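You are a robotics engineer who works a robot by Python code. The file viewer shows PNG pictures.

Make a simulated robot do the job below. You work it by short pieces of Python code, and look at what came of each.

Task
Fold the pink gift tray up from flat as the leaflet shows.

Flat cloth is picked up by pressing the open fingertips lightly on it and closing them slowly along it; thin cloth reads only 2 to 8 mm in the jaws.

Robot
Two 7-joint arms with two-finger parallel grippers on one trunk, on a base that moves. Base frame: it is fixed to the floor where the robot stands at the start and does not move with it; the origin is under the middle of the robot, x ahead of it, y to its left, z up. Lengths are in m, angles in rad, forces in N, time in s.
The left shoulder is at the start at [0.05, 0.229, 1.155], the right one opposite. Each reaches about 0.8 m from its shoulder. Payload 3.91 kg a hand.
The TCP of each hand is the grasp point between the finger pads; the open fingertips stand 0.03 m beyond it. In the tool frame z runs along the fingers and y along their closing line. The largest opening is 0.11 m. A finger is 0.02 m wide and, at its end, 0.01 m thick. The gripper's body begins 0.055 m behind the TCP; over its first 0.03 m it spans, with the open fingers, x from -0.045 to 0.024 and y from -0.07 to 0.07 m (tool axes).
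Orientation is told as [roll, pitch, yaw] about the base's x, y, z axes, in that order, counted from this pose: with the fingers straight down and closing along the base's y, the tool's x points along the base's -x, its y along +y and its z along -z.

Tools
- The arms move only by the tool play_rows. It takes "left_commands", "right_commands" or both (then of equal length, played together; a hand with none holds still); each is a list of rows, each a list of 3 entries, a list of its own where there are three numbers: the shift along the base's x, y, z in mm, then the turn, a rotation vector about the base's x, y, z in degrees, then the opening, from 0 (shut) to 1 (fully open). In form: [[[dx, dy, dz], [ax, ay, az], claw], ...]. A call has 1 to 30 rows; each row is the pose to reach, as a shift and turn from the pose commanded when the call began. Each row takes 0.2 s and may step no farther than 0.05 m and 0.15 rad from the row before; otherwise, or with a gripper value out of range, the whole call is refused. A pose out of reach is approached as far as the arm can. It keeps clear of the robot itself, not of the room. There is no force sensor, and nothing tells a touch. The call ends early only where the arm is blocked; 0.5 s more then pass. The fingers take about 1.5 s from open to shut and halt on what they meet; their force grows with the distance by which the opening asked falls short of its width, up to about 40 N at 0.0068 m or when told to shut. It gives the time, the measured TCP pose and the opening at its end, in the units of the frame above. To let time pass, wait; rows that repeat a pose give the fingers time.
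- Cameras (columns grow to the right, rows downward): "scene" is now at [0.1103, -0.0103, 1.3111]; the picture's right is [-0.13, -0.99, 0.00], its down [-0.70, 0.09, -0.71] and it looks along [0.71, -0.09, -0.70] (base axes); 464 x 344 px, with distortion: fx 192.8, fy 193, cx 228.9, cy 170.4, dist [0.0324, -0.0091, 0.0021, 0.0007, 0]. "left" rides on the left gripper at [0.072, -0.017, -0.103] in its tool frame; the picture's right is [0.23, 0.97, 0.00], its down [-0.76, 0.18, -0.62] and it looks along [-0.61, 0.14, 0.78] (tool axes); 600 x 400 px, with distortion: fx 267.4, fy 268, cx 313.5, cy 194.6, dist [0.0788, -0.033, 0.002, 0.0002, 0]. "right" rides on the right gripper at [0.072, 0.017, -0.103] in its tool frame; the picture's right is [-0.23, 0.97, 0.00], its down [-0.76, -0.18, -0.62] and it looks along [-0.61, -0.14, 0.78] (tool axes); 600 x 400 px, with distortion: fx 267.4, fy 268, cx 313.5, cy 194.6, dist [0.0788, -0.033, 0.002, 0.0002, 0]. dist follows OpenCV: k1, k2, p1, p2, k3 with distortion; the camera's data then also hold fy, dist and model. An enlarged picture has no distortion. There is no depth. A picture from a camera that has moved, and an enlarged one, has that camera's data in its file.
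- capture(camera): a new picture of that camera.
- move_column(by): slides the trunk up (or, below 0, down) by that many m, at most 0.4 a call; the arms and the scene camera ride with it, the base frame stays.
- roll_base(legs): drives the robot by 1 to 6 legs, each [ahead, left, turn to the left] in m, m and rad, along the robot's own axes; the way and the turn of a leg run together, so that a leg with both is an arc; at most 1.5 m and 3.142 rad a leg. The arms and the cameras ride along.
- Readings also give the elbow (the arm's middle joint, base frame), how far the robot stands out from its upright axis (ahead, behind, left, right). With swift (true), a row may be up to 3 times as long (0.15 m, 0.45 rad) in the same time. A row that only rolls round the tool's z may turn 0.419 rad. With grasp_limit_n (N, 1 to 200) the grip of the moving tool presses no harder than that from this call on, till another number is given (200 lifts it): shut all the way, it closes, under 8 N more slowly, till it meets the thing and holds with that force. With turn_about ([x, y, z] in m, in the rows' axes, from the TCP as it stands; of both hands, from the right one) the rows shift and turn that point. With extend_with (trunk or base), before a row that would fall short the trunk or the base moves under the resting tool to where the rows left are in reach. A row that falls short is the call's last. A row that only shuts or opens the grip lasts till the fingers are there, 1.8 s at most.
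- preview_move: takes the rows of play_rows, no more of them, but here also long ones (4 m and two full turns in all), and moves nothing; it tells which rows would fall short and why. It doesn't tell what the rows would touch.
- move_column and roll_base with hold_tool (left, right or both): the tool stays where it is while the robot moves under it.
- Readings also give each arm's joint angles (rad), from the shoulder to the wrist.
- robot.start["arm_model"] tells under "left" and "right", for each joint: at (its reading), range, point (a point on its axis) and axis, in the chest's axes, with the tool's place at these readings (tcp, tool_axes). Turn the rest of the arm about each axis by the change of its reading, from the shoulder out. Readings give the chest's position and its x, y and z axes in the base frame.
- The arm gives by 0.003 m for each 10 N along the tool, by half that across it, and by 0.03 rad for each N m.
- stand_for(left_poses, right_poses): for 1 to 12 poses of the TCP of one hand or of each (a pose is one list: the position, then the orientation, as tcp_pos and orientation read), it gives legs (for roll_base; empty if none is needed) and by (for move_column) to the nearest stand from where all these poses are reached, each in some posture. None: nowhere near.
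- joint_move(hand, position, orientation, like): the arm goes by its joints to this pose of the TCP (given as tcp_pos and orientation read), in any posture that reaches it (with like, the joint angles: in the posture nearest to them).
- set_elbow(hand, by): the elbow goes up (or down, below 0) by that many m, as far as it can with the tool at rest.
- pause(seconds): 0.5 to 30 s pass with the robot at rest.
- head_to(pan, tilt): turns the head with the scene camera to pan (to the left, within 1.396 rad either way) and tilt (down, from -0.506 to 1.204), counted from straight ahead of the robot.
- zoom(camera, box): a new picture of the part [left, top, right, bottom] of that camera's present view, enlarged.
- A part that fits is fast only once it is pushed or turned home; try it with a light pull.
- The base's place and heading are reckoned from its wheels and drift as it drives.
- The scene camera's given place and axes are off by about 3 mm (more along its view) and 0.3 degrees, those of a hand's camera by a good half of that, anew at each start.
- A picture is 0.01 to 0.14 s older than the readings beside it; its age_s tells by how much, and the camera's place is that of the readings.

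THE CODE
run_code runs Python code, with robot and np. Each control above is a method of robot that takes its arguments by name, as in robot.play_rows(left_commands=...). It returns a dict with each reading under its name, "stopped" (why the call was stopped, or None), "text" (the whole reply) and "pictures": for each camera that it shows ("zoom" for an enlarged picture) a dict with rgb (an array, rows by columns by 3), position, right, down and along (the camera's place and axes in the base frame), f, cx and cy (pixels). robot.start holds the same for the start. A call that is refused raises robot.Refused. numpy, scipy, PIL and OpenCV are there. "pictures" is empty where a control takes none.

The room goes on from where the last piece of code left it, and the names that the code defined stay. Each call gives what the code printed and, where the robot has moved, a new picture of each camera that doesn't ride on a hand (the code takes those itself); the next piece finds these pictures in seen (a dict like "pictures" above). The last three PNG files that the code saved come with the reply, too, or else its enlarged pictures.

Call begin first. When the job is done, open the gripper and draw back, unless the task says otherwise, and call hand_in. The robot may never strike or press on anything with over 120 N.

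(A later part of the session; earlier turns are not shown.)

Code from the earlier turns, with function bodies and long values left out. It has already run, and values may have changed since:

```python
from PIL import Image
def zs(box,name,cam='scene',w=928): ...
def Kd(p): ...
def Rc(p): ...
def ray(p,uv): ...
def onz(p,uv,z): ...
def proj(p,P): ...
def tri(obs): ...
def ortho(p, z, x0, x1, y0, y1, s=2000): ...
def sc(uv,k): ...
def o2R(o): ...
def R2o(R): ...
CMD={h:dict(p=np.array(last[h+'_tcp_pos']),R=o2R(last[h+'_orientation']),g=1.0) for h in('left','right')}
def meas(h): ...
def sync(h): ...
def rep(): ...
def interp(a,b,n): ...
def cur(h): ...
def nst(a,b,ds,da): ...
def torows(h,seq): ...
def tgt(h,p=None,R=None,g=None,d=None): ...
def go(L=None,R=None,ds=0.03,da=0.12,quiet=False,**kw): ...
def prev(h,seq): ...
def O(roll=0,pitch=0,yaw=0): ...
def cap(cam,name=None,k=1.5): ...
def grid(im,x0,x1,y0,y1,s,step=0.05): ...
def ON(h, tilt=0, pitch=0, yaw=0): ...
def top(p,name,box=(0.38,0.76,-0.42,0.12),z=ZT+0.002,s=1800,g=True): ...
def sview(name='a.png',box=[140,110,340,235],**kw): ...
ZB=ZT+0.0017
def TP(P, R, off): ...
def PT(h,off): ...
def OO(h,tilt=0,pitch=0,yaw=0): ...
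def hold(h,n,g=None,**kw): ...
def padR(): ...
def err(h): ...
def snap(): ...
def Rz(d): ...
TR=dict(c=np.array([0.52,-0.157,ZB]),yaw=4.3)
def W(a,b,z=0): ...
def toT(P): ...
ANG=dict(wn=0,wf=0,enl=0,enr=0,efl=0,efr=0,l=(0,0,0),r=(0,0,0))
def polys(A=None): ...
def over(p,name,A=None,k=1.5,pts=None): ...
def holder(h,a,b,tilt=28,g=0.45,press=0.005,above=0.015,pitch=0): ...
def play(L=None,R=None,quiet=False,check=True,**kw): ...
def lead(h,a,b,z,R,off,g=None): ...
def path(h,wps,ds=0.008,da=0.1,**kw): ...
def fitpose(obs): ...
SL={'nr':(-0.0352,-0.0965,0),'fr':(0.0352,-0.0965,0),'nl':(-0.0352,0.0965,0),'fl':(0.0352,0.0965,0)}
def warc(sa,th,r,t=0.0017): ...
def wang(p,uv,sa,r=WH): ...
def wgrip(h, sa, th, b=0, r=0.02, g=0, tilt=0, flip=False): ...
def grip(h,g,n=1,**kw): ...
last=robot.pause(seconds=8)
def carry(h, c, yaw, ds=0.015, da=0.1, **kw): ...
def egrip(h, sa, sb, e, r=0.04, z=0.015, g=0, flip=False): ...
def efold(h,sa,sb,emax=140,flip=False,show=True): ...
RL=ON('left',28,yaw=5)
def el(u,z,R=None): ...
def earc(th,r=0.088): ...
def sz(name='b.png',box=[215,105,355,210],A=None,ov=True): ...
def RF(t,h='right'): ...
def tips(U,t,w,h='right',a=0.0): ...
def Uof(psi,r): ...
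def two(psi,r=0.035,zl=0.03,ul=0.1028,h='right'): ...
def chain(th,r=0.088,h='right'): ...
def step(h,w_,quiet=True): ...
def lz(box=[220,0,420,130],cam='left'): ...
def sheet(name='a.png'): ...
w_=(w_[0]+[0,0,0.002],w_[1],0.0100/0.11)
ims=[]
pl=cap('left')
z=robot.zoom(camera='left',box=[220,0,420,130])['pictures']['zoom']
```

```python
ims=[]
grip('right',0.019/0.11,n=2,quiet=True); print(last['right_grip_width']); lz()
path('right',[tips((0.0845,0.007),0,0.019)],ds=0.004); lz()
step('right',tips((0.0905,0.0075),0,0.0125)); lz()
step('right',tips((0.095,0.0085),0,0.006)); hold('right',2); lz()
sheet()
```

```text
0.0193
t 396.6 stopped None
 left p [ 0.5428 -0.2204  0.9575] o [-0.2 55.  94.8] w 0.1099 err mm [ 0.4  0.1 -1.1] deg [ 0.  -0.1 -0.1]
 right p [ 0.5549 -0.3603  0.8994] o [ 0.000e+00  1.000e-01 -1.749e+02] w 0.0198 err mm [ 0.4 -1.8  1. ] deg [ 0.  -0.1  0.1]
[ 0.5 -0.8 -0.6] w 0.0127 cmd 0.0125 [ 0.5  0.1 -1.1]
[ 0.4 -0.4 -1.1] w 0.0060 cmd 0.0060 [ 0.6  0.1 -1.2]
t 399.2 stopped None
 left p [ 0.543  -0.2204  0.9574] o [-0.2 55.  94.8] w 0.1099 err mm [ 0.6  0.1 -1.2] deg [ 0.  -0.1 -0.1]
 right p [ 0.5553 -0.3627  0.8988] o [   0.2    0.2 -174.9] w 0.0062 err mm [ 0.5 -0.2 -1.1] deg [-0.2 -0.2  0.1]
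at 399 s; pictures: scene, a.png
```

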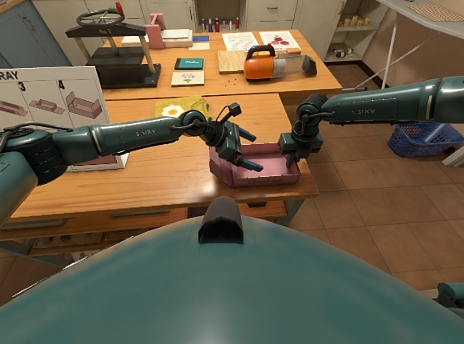

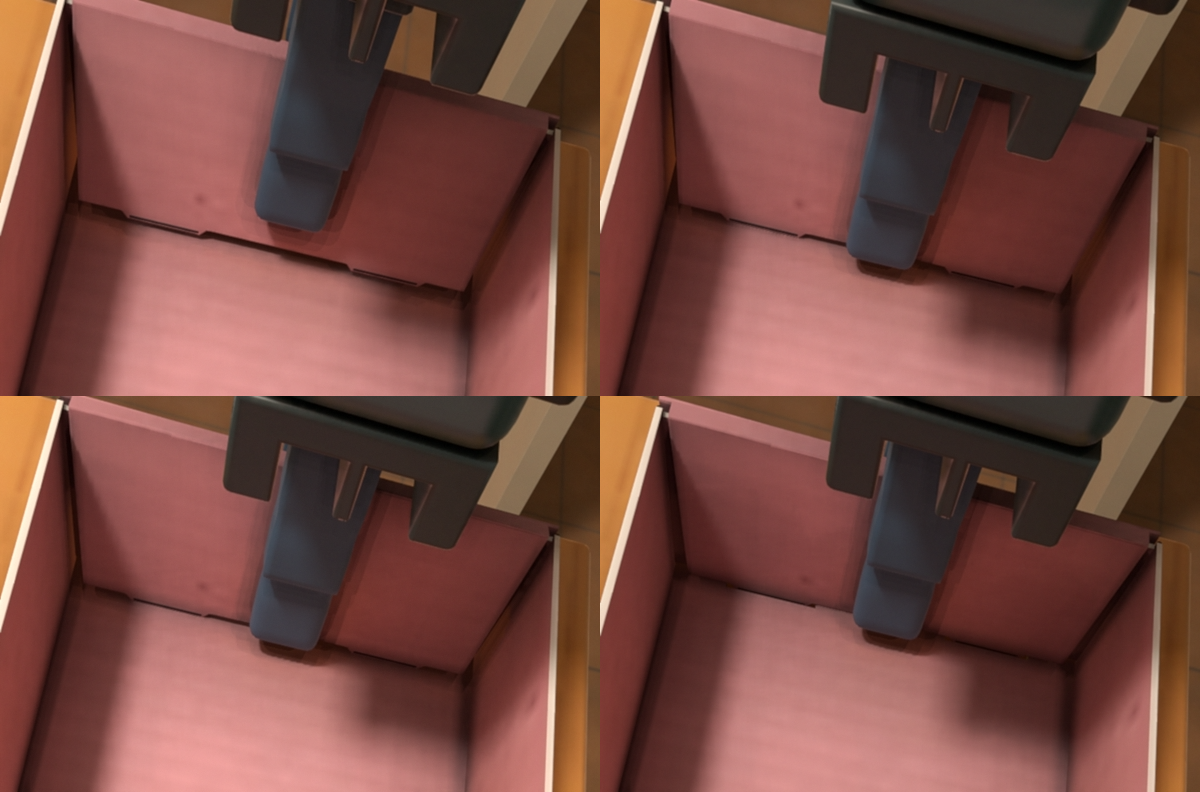

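```python
ims=[]
lz([235,40,310,90]); lz([320,55,395,105])
grip('right',0.012/0.11,quiet=True); grip('right',0.03/0.11,n=2)
lz([235,40,310,90]); lz([320,55,395,105]); sheet()
go(R=dict(d=[0,0,0.07]),ds=0.012)
over(cap('right'),'b.png')
Image.fromarray(lz()).resize((900,594)).save('c.png')
```

```text
t 400.8 stopped None
 left p [ 0.543  -0.2204  0.9574] o [-0.2 55.  94.8] w 0.1099 err mm [ 0.6  0.1 -1.2] deg [ 0.  -0.1 -0.1]
 right p [ 0.5553 -0.3628  0.8989] o [   0.2    0.2 -174.9] w 0.0298 err mm [ 0.5 -0.3 -1. ] deg [-0.2 -0.2  0.1]
t 402.4 stopped None
 left p [ 0.5428 -0.2205  0.9574] o [-0.2 55.  94.8] w 0.1099 err mm [ 0.4 -0.  -1.2] deg [ 0.  -0.1 -0.1]
 right p [ 0.5539 -0.3614  0.9698] o [   0.2    0.2 -175. ] w 0.0298 err mm [-0.9  1.1 -0.1] deg [-0.2 -0.2  0. ]
at 402 s; pictures: scene, a.png, b.png, c.png
```

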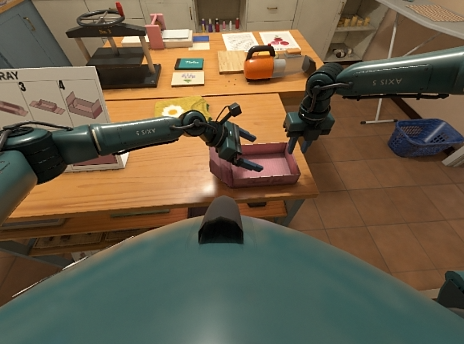

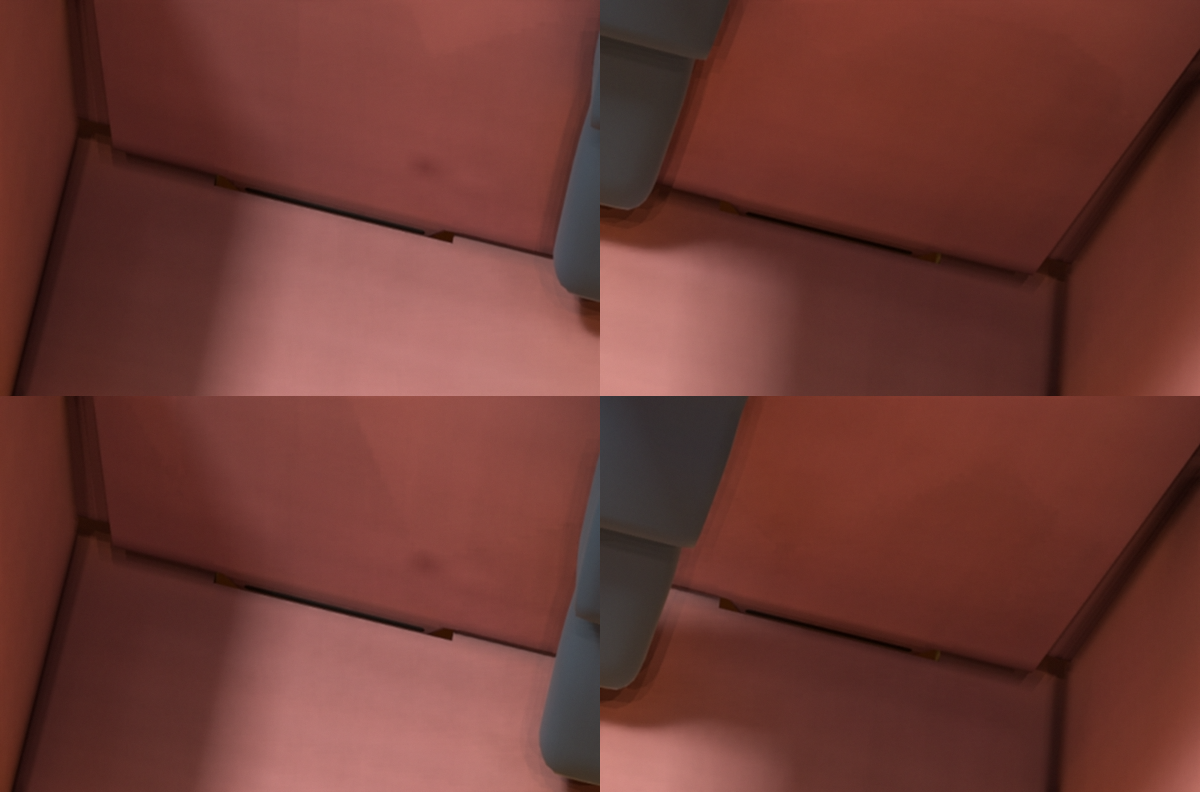

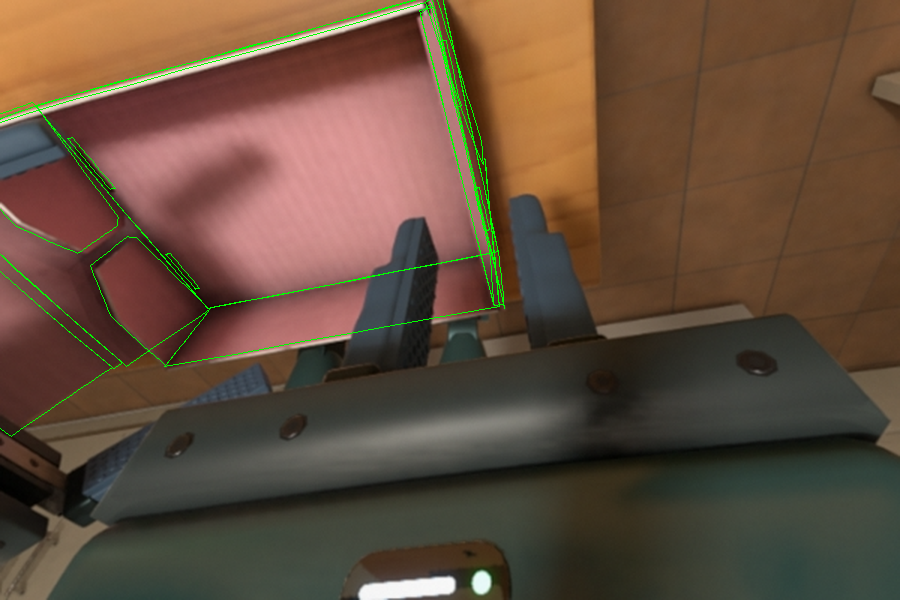

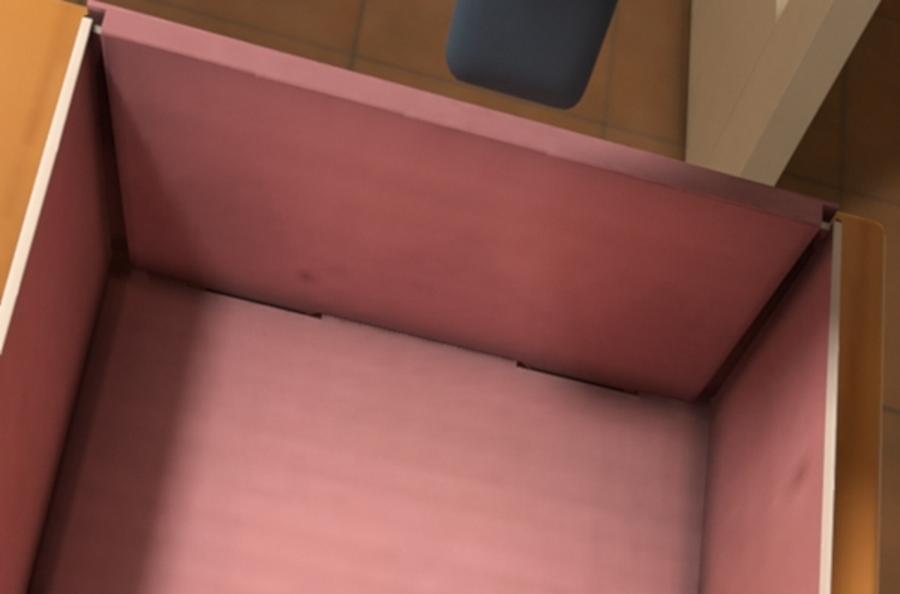

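```python
go(L=dict(d=[0,0.02,0.05]),quiet=True)
go(L=dict(p=[0.48,0.03,1.08],R=ON('left',28,yaw=5)),quiet=True)
TR['c']=W(0,0.001)
path('right',[wgrip('right',-1,90,0,0.085,0.3)],ds=0.025,da=0.13,quiet=True)
path('right',[wgrip('right',-1,90,0,0.022,0.3)],ds=0.015,quiet=True)
over(cap('right'),'c.png')
for g in (0.12,0.0): grip('right',g,quiet=True)
rep()
carry('right',TR['c']+[0,0,0.02],TR['yaw'],ds=0.01,quiet=True)
carry('right',[0.545,-0.262,ZB+0.02],-175.0,quiet=True)
carry('right',[0.545,-0.262,ZB],-175.0,ds=0.006)
grip('right',0.3,quiet=True)
TR['yaw']=5.0; ANG['l']=(90,90,90);ANG['r']=(55,0,0)
go(R=dict(d=[0,0,0.06]),ds=0.015,quiet=True)
over(cap('right'),'a.png')
go(R=dict(p=W(0,-0.08,0.17)),quiet=True)
go(R=dict(R=O(0,0,-175)),quiet=True,da=0.14)
go(R=dict(p=W(0.0,-0.10,0.15)),quiet=True)
p=cap('right');over(p,'b.png')
```

```text
t 411.7 stopped None
 left p [0.4771 0.0287 1.0816] o [ 0.1 28.  95. ] w 0.1099 err mm [-2.9 -1.3  1.6] deg [-0.  0. -0.]
 right p [ 0.4779 -0.2697  0.9122] o [  0.1  -0.1 -85. ] w 0.0015 err mm [-2.2 -0.  -1.2] deg [-0.  -0.1  0. ]
t 420.8 stopped None
 left p [0.477  0.0287 1.0816] o [ 0.1 28.  95. ] w 0.1099 err mm [-3.  -1.3  1.6] deg [-0.  0. -0.]
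 right p [ 0.6122 -0.2574  0.9125] o [ 0.2 -0.1 94.9] w 0.0012 err mm [ 1.1 -1.2 -0.9] deg [ 0.1  0.2 -0.1]
at 427 s; pictures: scene, c.png, a.png, b.png
```

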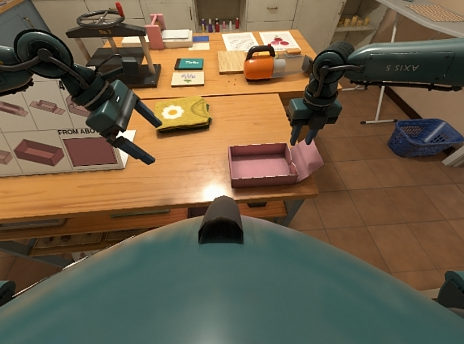

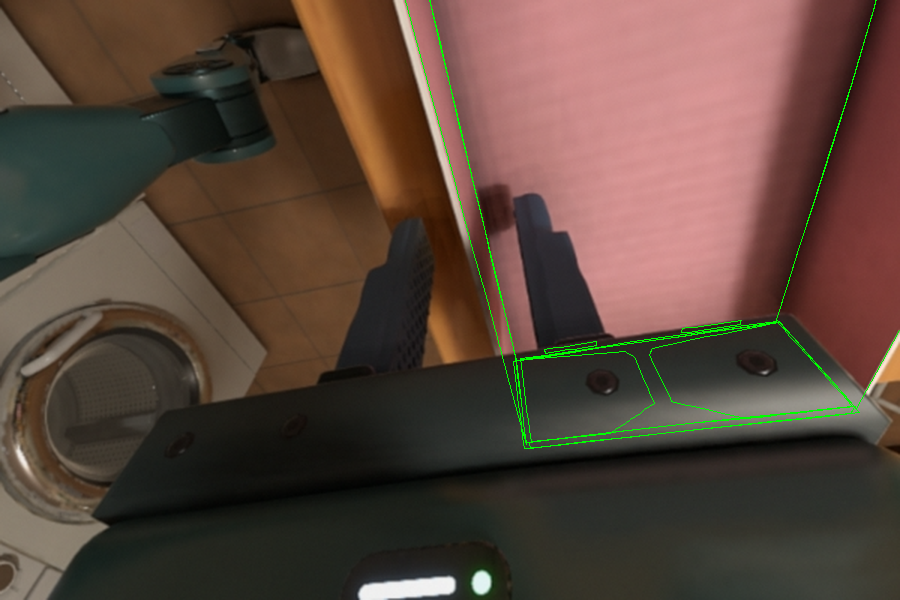

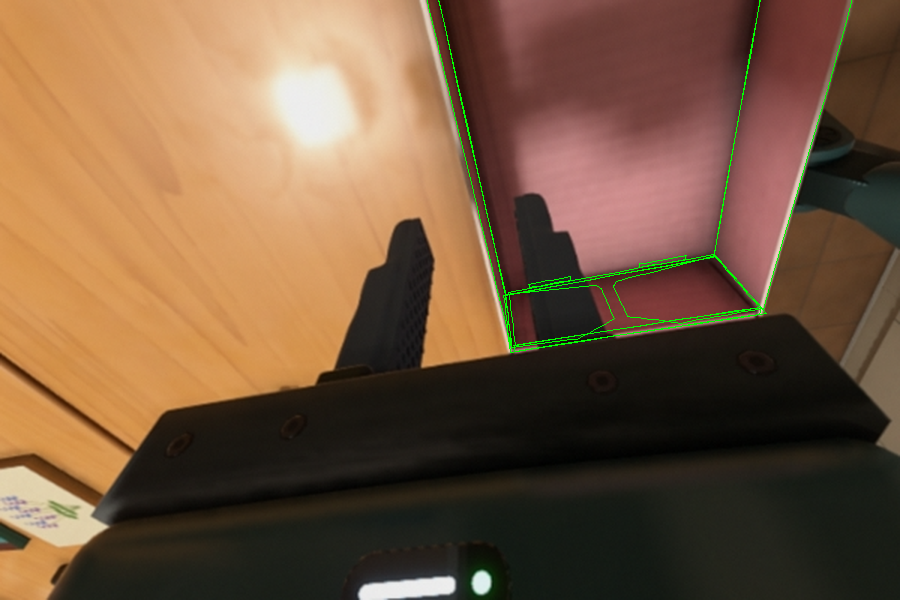

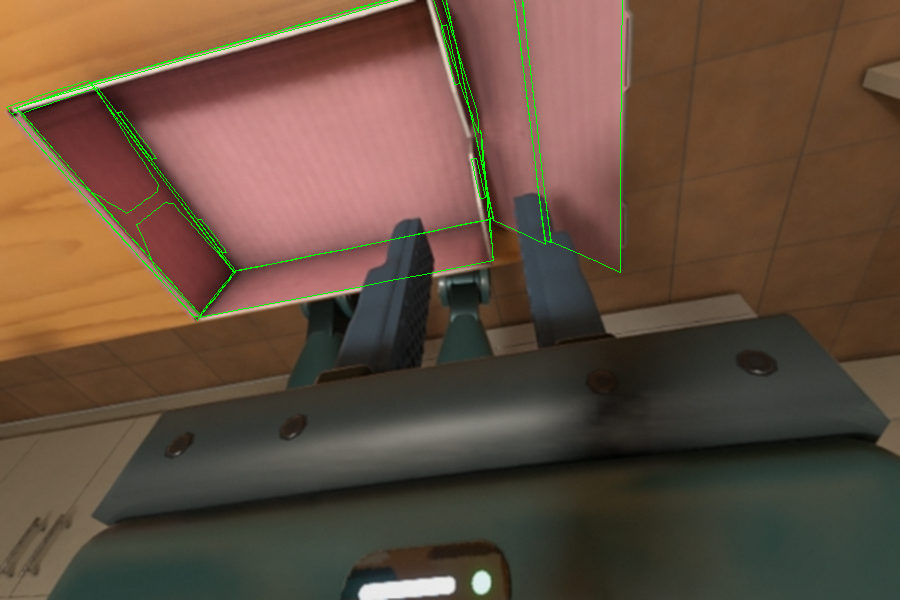

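```python
TR['c']=W(0,0.001)
go(R=dict(p=W(0.0,-0.22,0.17)),quiet=True)
path('right',[tips((0.22,0.10),60,0.06)],ds=0.02,da=0.13,quiet=True)
go(L=dict(p=TP(W(0.0,0.02,0.10),RL,[-0.01,0,0.03]),R=RL,g=0.65),quiet=True)
holder('left',0.0,0.02,g=0.65,press=0.005)
path('right',[tips((0.18,0.07),60,0.06)],ds=0.015,quiet=True)
path('right',[chain(t) for t in (50,60,70,80,90)]+[two(q) for q in (10,20,30,40)],ds=0.008)
ANG['r']=(90,21,21)
over(cap('right'),'a.png'); sz(ov=False);
```

```text
t 436.8 stopped None
 left p [ 0.5417 -0.2347  0.8941] o [-0.1 28.  95. ] w 0.0720 err mm [-1.   1.1  6.5] deg [-0.  -0.1  0. ]
 right p [ 0.568  -0.5212  0.9488] o [ -59.9   -0.2 -175. ] w 0.0598 err mm [ 0.3 -0.2 -1.6] deg [-0.1  0.2  0. ]
t 441.7 stopped None
 left p [ 0.5418 -0.2347  0.894 ] o [-0.1 28.  95. ] w 0.0720 err mm [-0.9  1.1  6.4] deg [-0.  -0.1  0. ]
 right p [ 0.5551 -0.3804  0.9361] o [ -59.9   -0.2 -175.1] w 0.0599 err mm [-0.1 -1.3  0.6] deg [-0.1  0.2 -0.1]
at 442 s; pictures: scene, a.png, b.png
```

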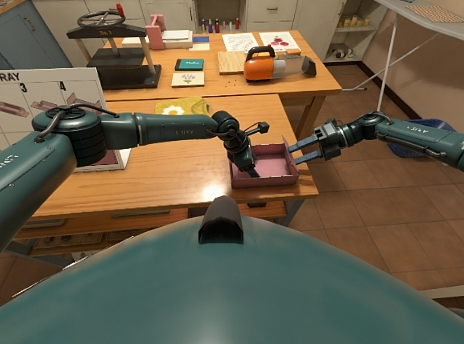

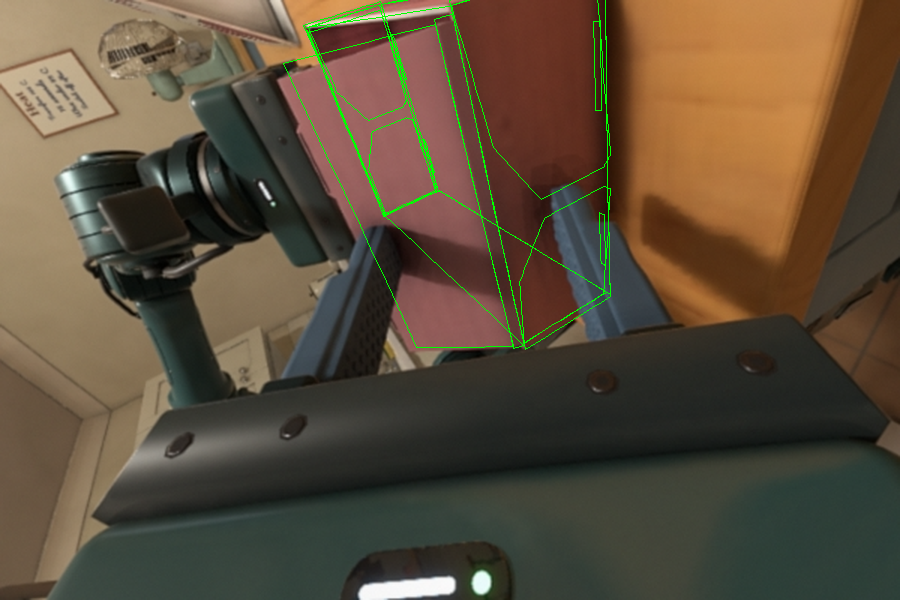

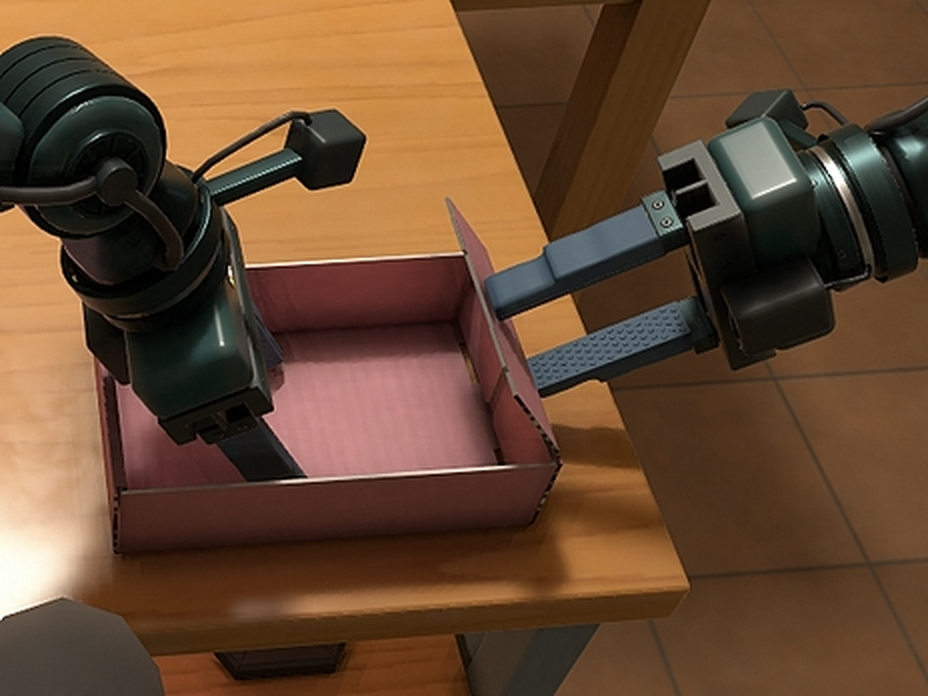

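```python
for q in (48,66,79,91,102,112):
    w_=two(q)
    if q==48: w_=(w_[0],w_[1],CMD['right']['g'])
    step('right',w_)
ANG['r']=(90,56,56); over(cap('right'),'a.png')
for q in (121,130): step('right',two(q))
go(L=dict(d=[0,0.012,0.02]),ds=0.008,quiet=True)
go(L=dict(p=TP(W(0,0.02,0.08),ON('left',55,yaw=5),[0,0,0.03]),R=ON('left',55,yaw=5),g=1),ds=0.015)
ANG['r']=(90,65,65)
over(cap('right'),'b.png'); cap('left','c.png');
```

```text
[ 0.7 -1.7 -0.7] w 0.0599 cmd 0.0600 [-0.9  1.1  6.4]
[ 1.3 -0.3 -0.9] w 0.0559 cmd 0.0559 [-0.9  1.1  6.4]
[ 0.2 -0.1  0.2] w 0.0532 cmd 0.0526 [-0.9  1.1  6.4]
[-0.1 -1.3  0.7] w 0.0490 cmd 0.0491 [-0.9  1.1  6.4]
[ 0.2 -0.3 -0.5] w 0.0451 cmd 0.0454 [-0.9  1.   6.4]
[ 0.5 -1.4 -0.9] w 0.0419 cmd 0.0419 [-0.9  1.   6.4]
[ 0.9  0.6 -0.6] w 0.0382 cmd 0.0385 [-0.9  1.   6.4]
[ 0.9 -1.2  1.9] w 0.0351 cmd 0.0349 [-0.9  1.   6.4]
t 451.0 stopped None
 left p [ 0.5415 -0.2156  0.9572] o [ 0.1 55.2 94.9] w 0.1093 err mm [ 0.5  1.  -1.4] deg [-0.2  0.1 -0.2]
 right p [ 0.5535 -0.3501  0.9244] o [-5.700e+00  1.000e-01 -1.752e+02] w 0.0351 err mm [ 0.9 -1.1  1.4] deg [ 0.1 -0.1 -0.2]
at 451 s; pictures: scene, a.png, b.png, c.png
```

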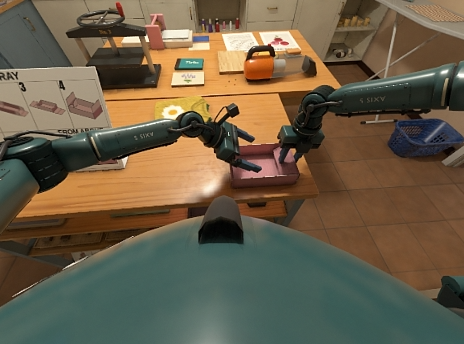

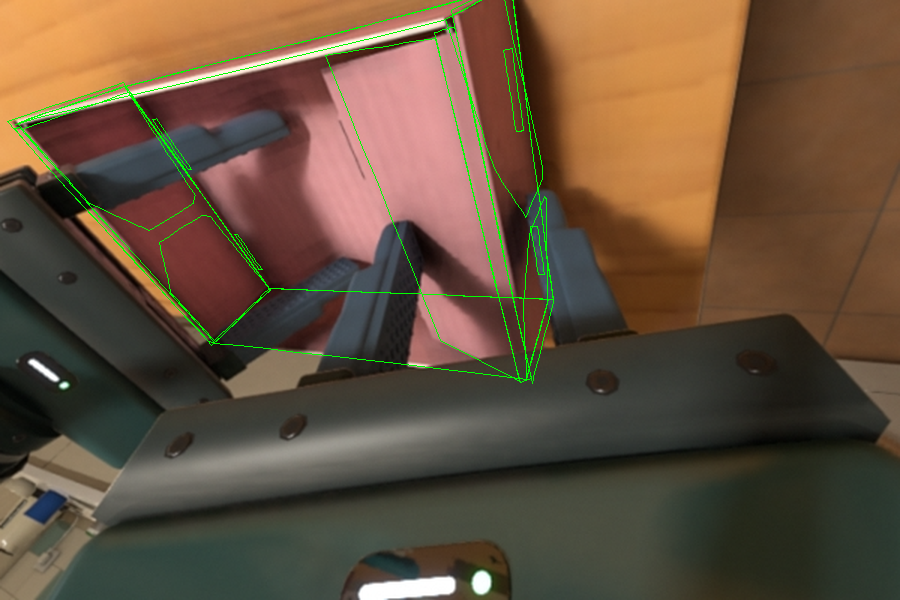

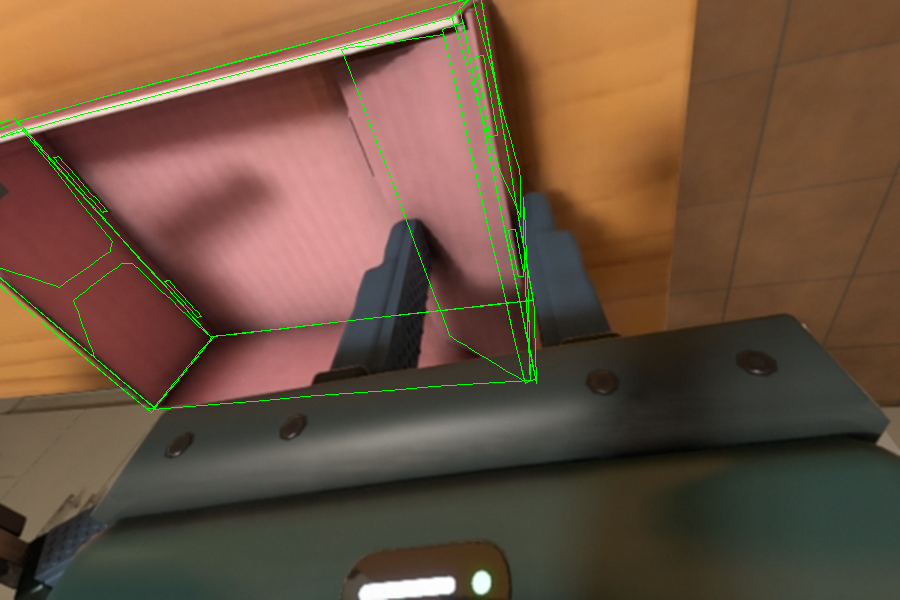

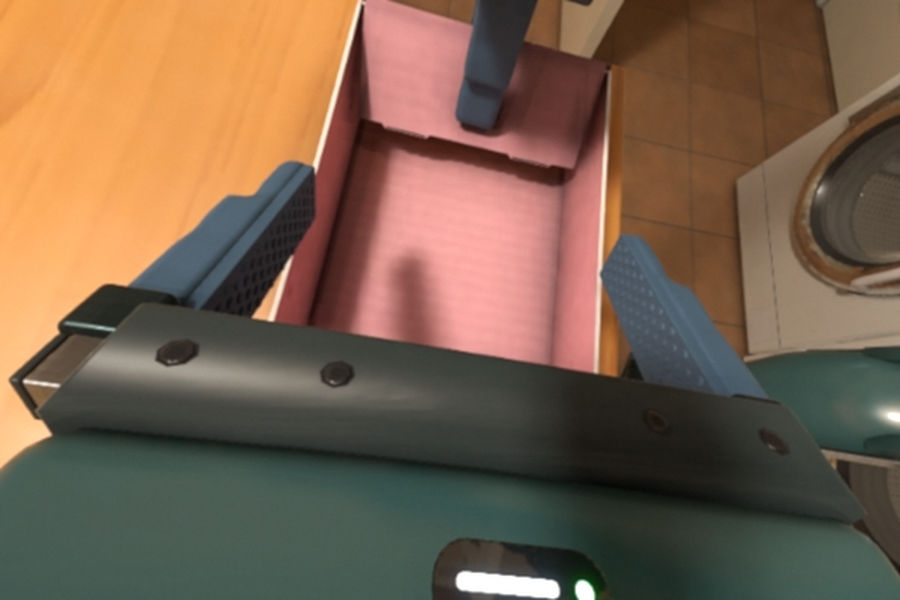

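```python
ims=[]
for q in (140,150,160): step('right',two(q))
lz()
w_=tips((0.0825,0.007),0,CMD['right']['g']*0.11); path('right',[w_],ds=0.004); lz()
step('right',tips((0.0865,0.007),0,0.0165))
step('right',tips((0.0905,0.0075),0,0.0125)); lz()
step('right',tips((0.095,0.0085),0,0.006)); hold('right',2); lz()
sheet()
```

```text
[1.8 0.5 1.5] w 0.0303 cmd 0.0308 [ 0.6  0.8 -1.3]
[ 2.4  0.8 -0.7] w 0.0239 cmd 0.0261 [ 0.5  0.6 -1.3]
[ 1.   1.1 -0.1] w 0.0204 cmd 0.0208 [ 0.5  0.8 -1.3]
t 454.3 stopped None
 left p [ 0.5412 -0.2158  0.9576] o [-0.1 55.1 95.2] w 0.1093 err mm [ 0.2  0.8 -1. ] deg [-0.1 -0.   0.2]
 right p [ 0.5538 -0.3526  0.901 ] o [   0.2    0.2 -175.3] w 0.0209 err mm [0.8 0.9 2.6] deg [-0.2 -0.2 -0.3]
[ 2.  -1.1  1.3] w 0.0115 cmd 0.0165 [ 0.1  0.5 -1.1]
[ 1.7 -1.1 -0.4] w 0.0115 cmd 0.0125 [ 0.6  0.7 -1.2]
[1.4 1.8 0.6] w 0.0062 cmd 0.0060 [ 0.6  0.7 -1.4]
t 457.8 stopped None
 left p [ 0.5416 -0.2159  0.9572] o [ 0.1 55.1 95.2] w 0.1093 err mm [ 0.6  0.7 -1.4] deg [-0.1  0.   0.1]
 right p [ 0.5549 -0.3567  0.9006] o [ 2.000e-01  1.000e-01 -1.753e+02] w 0.0062 err mm [1.4 1.9 0.7] deg [-0.2 -0.1 -0.3]
at 458 s; pictures: scene, a.png
```

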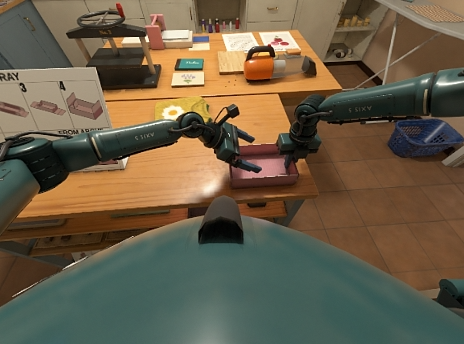

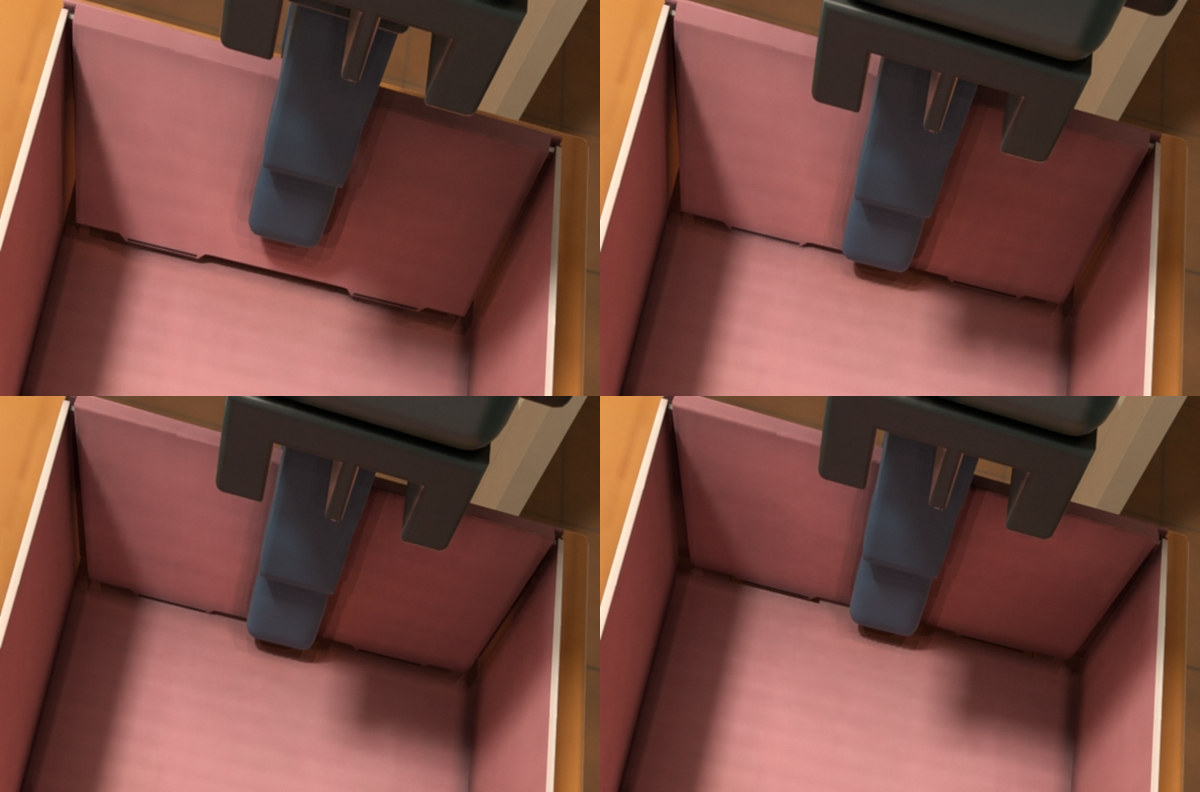

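```python
ims=[]
lz([235,40,310,90]); lz([320,55,395,105])
grip('right',0.012/0.11,quiet=True); grip('right',0.03/0.11,n=2)
lz([235,40,310,90]); lz([320,55,395,105]); sheet()
go(R=dict(d=[0,0,0.07]),ds=0.012)
ANG['r']=(90,90,90)
over(cap('right'),'b.png')
Image.fromarray(lz()).resize((900,594)).save('c.png')
```

```text
t 459.4 stopped None
 left p [ 0.5416 -0.2159  0.9572] o [ 0.1 55.1 95.2] w 0.1093 err mm [ 0.6  0.7 -1.4] deg [-0.1  0.   0.1]
 right p [ 0.5529 -0.3581  0.8996] o [ 2.000e-01  1.000e-01 -1.753e+02] w 0.0304 err mm [-0.6  0.5 -0.3] deg [-0.2 -0.1 -0.3]
t 461.0 stopped None
 left p [ 0.5416 -0.2159  0.9572] o [ 0.1 55.1 95.2] w 0.1093 err mm [ 0.6  0.7 -1.4] deg [-0.1  0.   0.1]
 right p [ 0.5531 -0.359   0.9705] o [ 2.000e-01  1.000e-01 -1.753e+02] w 0.0304 err mm [-0.4 -0.4  0.6] deg [-0.2 -0.1 -0.3]
at 461 s; pictures: scene, a.png, b.png, c.png
```

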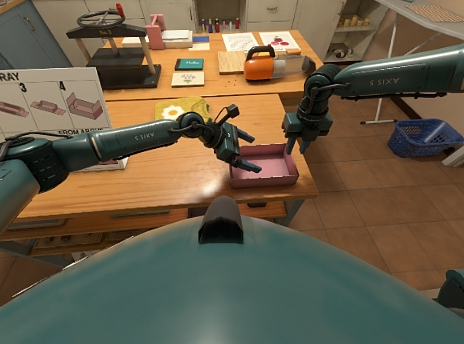

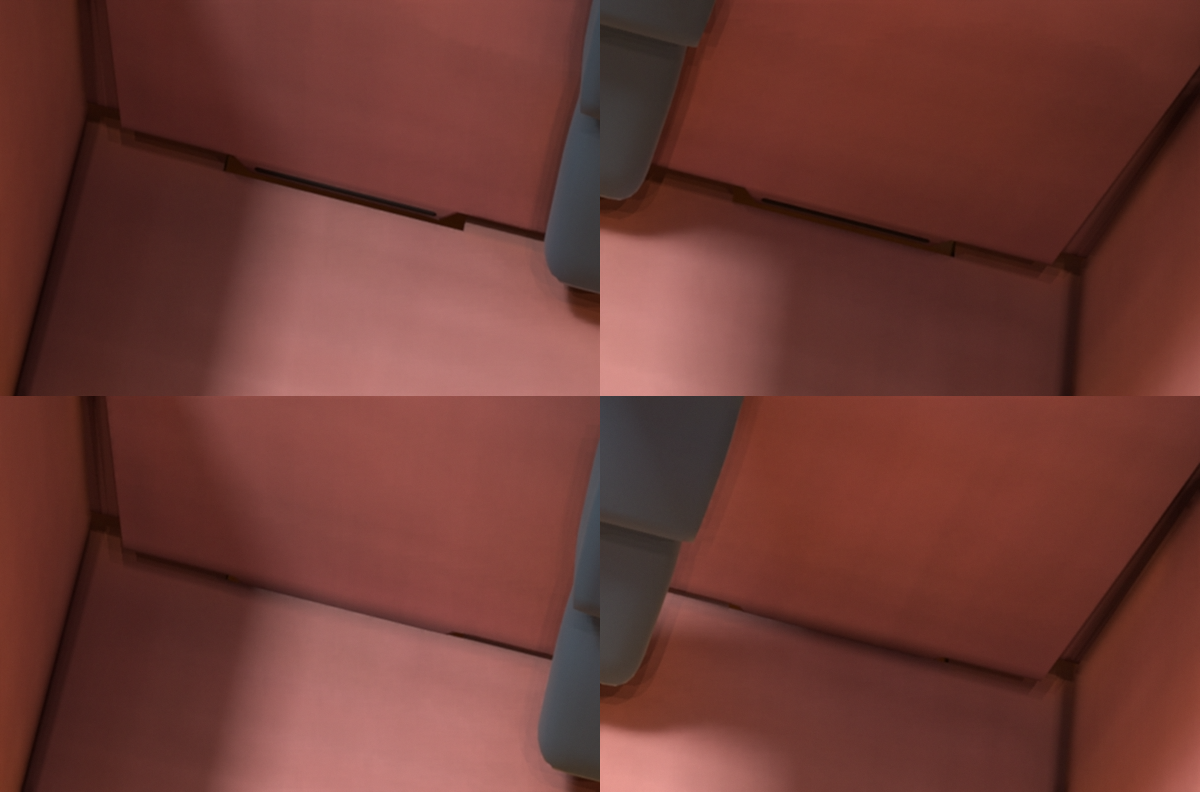

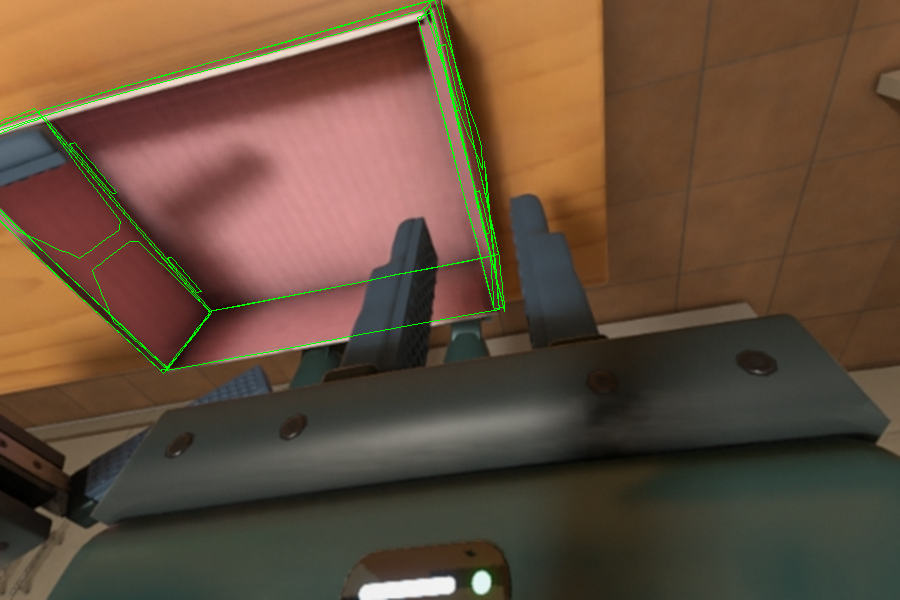

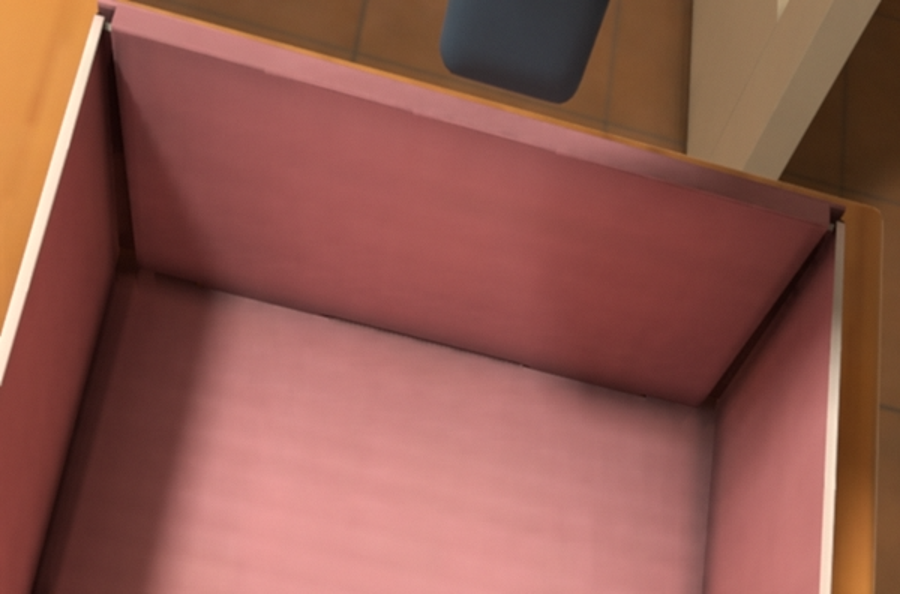

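```python
ims=[]
path('right',[tips((0.083,0.011),0,0.03)],ds=0.012,quiet=True)
grip('right',0.012/0.11,quiet=True); grip('right',0.0052/0.11,n=3)
lz([235,40,310,90])
go(R=dict(d=[0,0,-0.0035]),ds=0.0012); lz([235,40,310,90])
grip('right',0.012/0.11,quiet=True); grip('right',0.03/0.11,n=2)
lz([235,40,310,90]); lz([320,55,395,105]); sheet()
```

```text
t 465.3 stopped None
 left p [ 0.5416 -0.2159  0.9572] o [ 0.1 55.1 95.2] w 0.1093 err mm [ 0.6  0.7 -1.4] deg [-0.1  0.   0.1]
 right p [ 0.5529 -0.3593  0.9006] o [-1.000e-01  2.000e-01 -1.752e+02] w 0.0056 err mm [-0.6 -0.7 -1.8] deg [ 0.1 -0.2 -0.2]
t 466.2 stopped None
 left p [ 0.5411 -0.2148  0.9579] o [-0.1 55.1 95.1] w 0.1093 err mm [ 0.1  1.8 -0.7] deg [-0.1 -0.   0.1]
 right p [ 0.5532 -0.3592  0.9006] o [-1.000e-01  2.000e-01 -1.752e+02] w 0.0065 err mm [-0.3 -0.6  1.7] deg [ 0.1 -0.2 -0.2]
t 467.6 stopped None
 left p [ 0.5417 -0.2149  0.9575] o [ 0.1 55.1 95.2] w 0.1093 err mm [ 0.7  1.7 -1.1] deg [-0.1  0.   0.1]
 right p [ 0.554  -0.3588  0.899 ] o [ 1.000e-01  2.000e-01 -1.752e+02] w 0.0304 err mm [ 0.5 -0.2  0.1] deg [-0.  -0.2 -0.2]
at 468 s; pictures: scene, a.png
```

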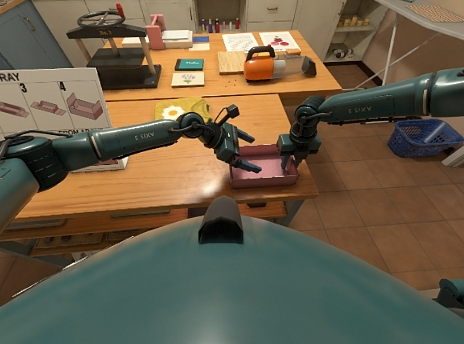

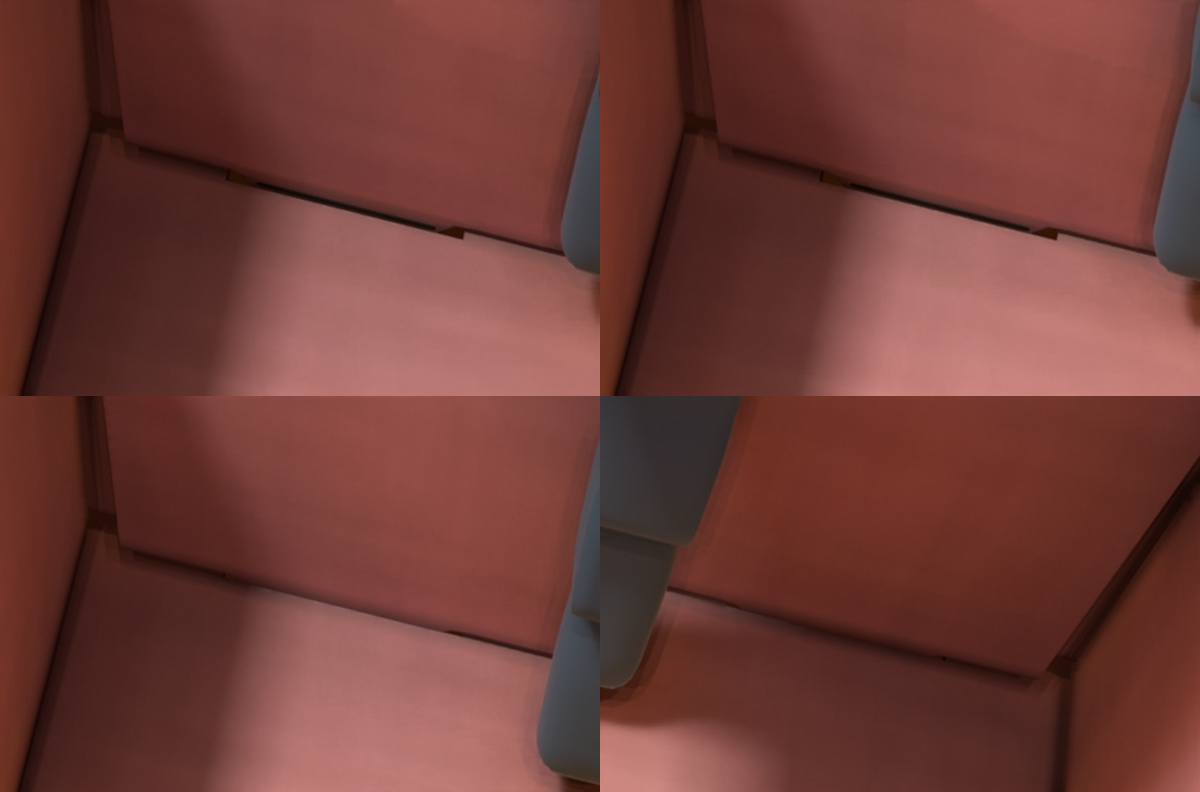

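```python
go(R=dict(d=[0,0,0.085]),ds=0.015,quiet=True,grasp_limit_n=200)
go(L=dict(d=[0,0.02,0.05]),quiet=True)
go(L=dict(p=[0.48,0.03,1.08],R=ON('left',28,yaw=5)),quiet=True)
go(R=dict(p=W(0,-0.06,0.15),R=ON('right',30,yaw=5),g=1),quiet=True)
go(R=dict(p=TP(W(0,-0.02,0.08),ON('right',55,yaw=5),[0,0,0.03]),R=ON('right',55,yaw=5)),ds=0.015)
p=cap('right','b.png')
ims=[]
for k_ in('nl','fl'):
    u,v=proj(p,W(*SL[k_]))[0]; lz([int(u-37),int(v-25),int(u+38),int(v+25)],cam='right')
sheet()
```

```text
t 476.8 stopped None
 left p [0.4801 0.0309 1.08  ] o [-0.3 28.  94.9] w 0.1093 err mm [0.1 0.9 0. ] deg [ 0.  -0.3  0.1]
 right p [ 0.5502 -0.3056  0.9591] o [ -0.1  55.1 -85.2] w 0.1099 err mm [ 1.4 -0.2  0.5] deg [ 0.1  0.1 -0.1]
at 477 s; pictures: scene, b.png, a.png
```

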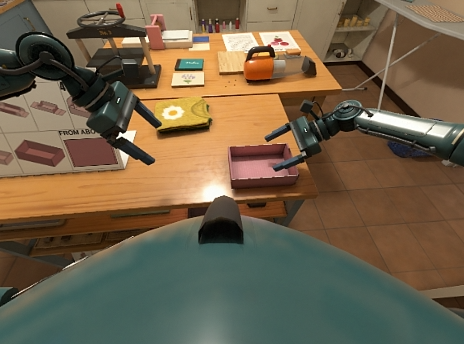

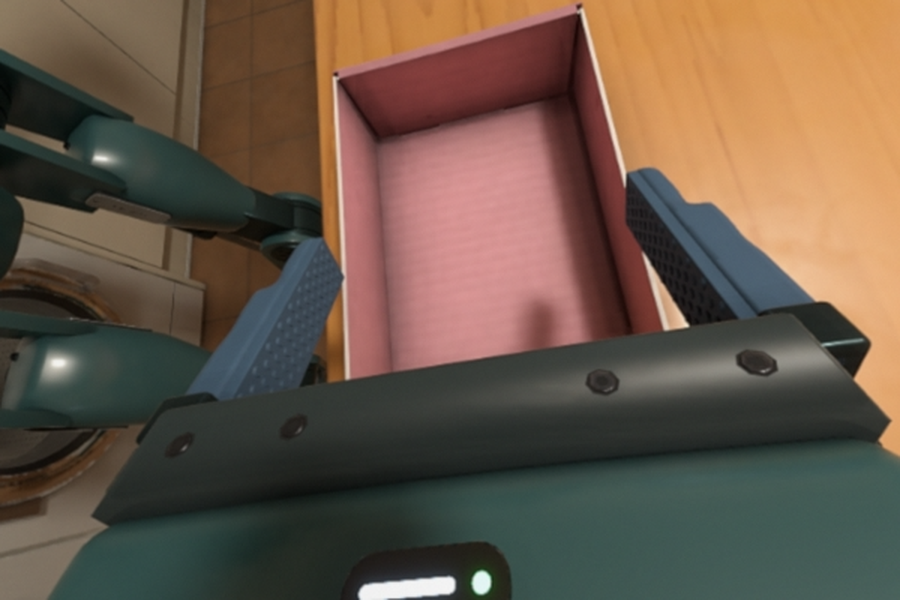

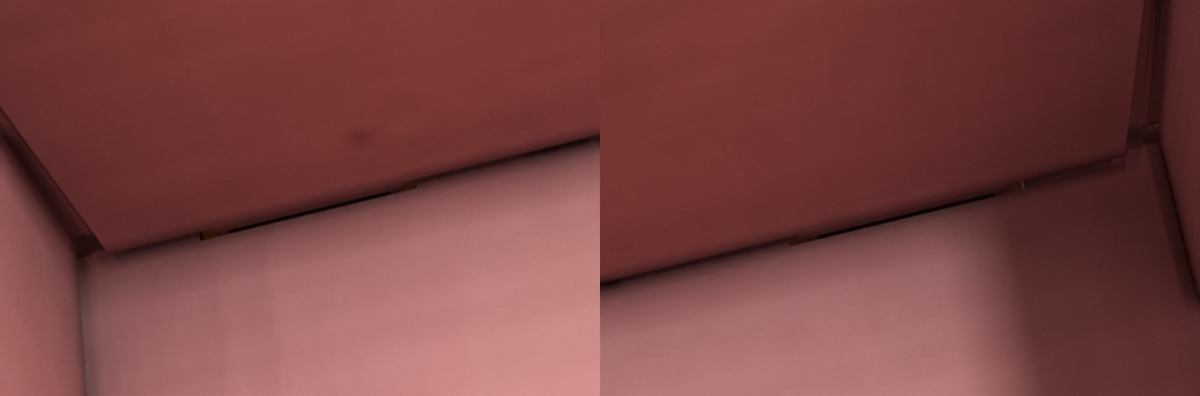

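```python
TR['c']=W(0,0.0)
go(R=dict(p=W(0,-0.11,0.16),R=ON('right',0,yaw=5),g=0.52),quiet=True)
go(L=dict(p=TP(W(0,0.05,0.13),ON('left',60,yaw=5),[0,0,0.03]),R=ON('left',60,yaw=5),g=1),quiet=True)
go(L=dict(p=TP(W(0,0.04,0.085),ON('left',60,yaw=5),[0,0,0.03])),ds=0.015,quiet=True)
pl=cap('left'); over(pl,'b.png')
def tabs(cam='left',keys=('fr','nr'),hw=30):
    p=cap(cam)
    for k_ in keys:
        u,v=proj(p,W(*SL[k_]))[0]; lz([int(u-hw),int(v-hw*2/3),int(u+hw),int(v+hw*2/3)],cam=cam)
ims=[]; tabs()
RP=OO('right',-8,yaw=5)
RP=ON('right',-8,yaw=5)
print(RP[:,2],RP[:,0])
go(R=dict(p=TP(W(0,-0.096,0.065),RP,[0,0,0.03]),R=RP),ds=0.015)
sheet(); sz('c.png',ov=False);
```

```text
[ 0.01212973 -0.13864351 -0.99026807] [-0.08630755  0.9864998  -0.1391731 ]
t 483.8 stopped None
 left p [ 0.5408 -0.1949  0.9605] o [-0.1 60.  94.9] w 0.1093 err mm [ 1.6  0.4 -0.9] deg [ 0.  -0.1  0. ]
 right p [ 0.5521 -0.3519  0.9543] o [  0.1  -8.  -85.4] w 0.0570 err mm [-0.8  0.6 -1.8] deg [-0.  -0.1 -0.4]
at 484 s; pictures: scene, b.png, a.png, c.png
```

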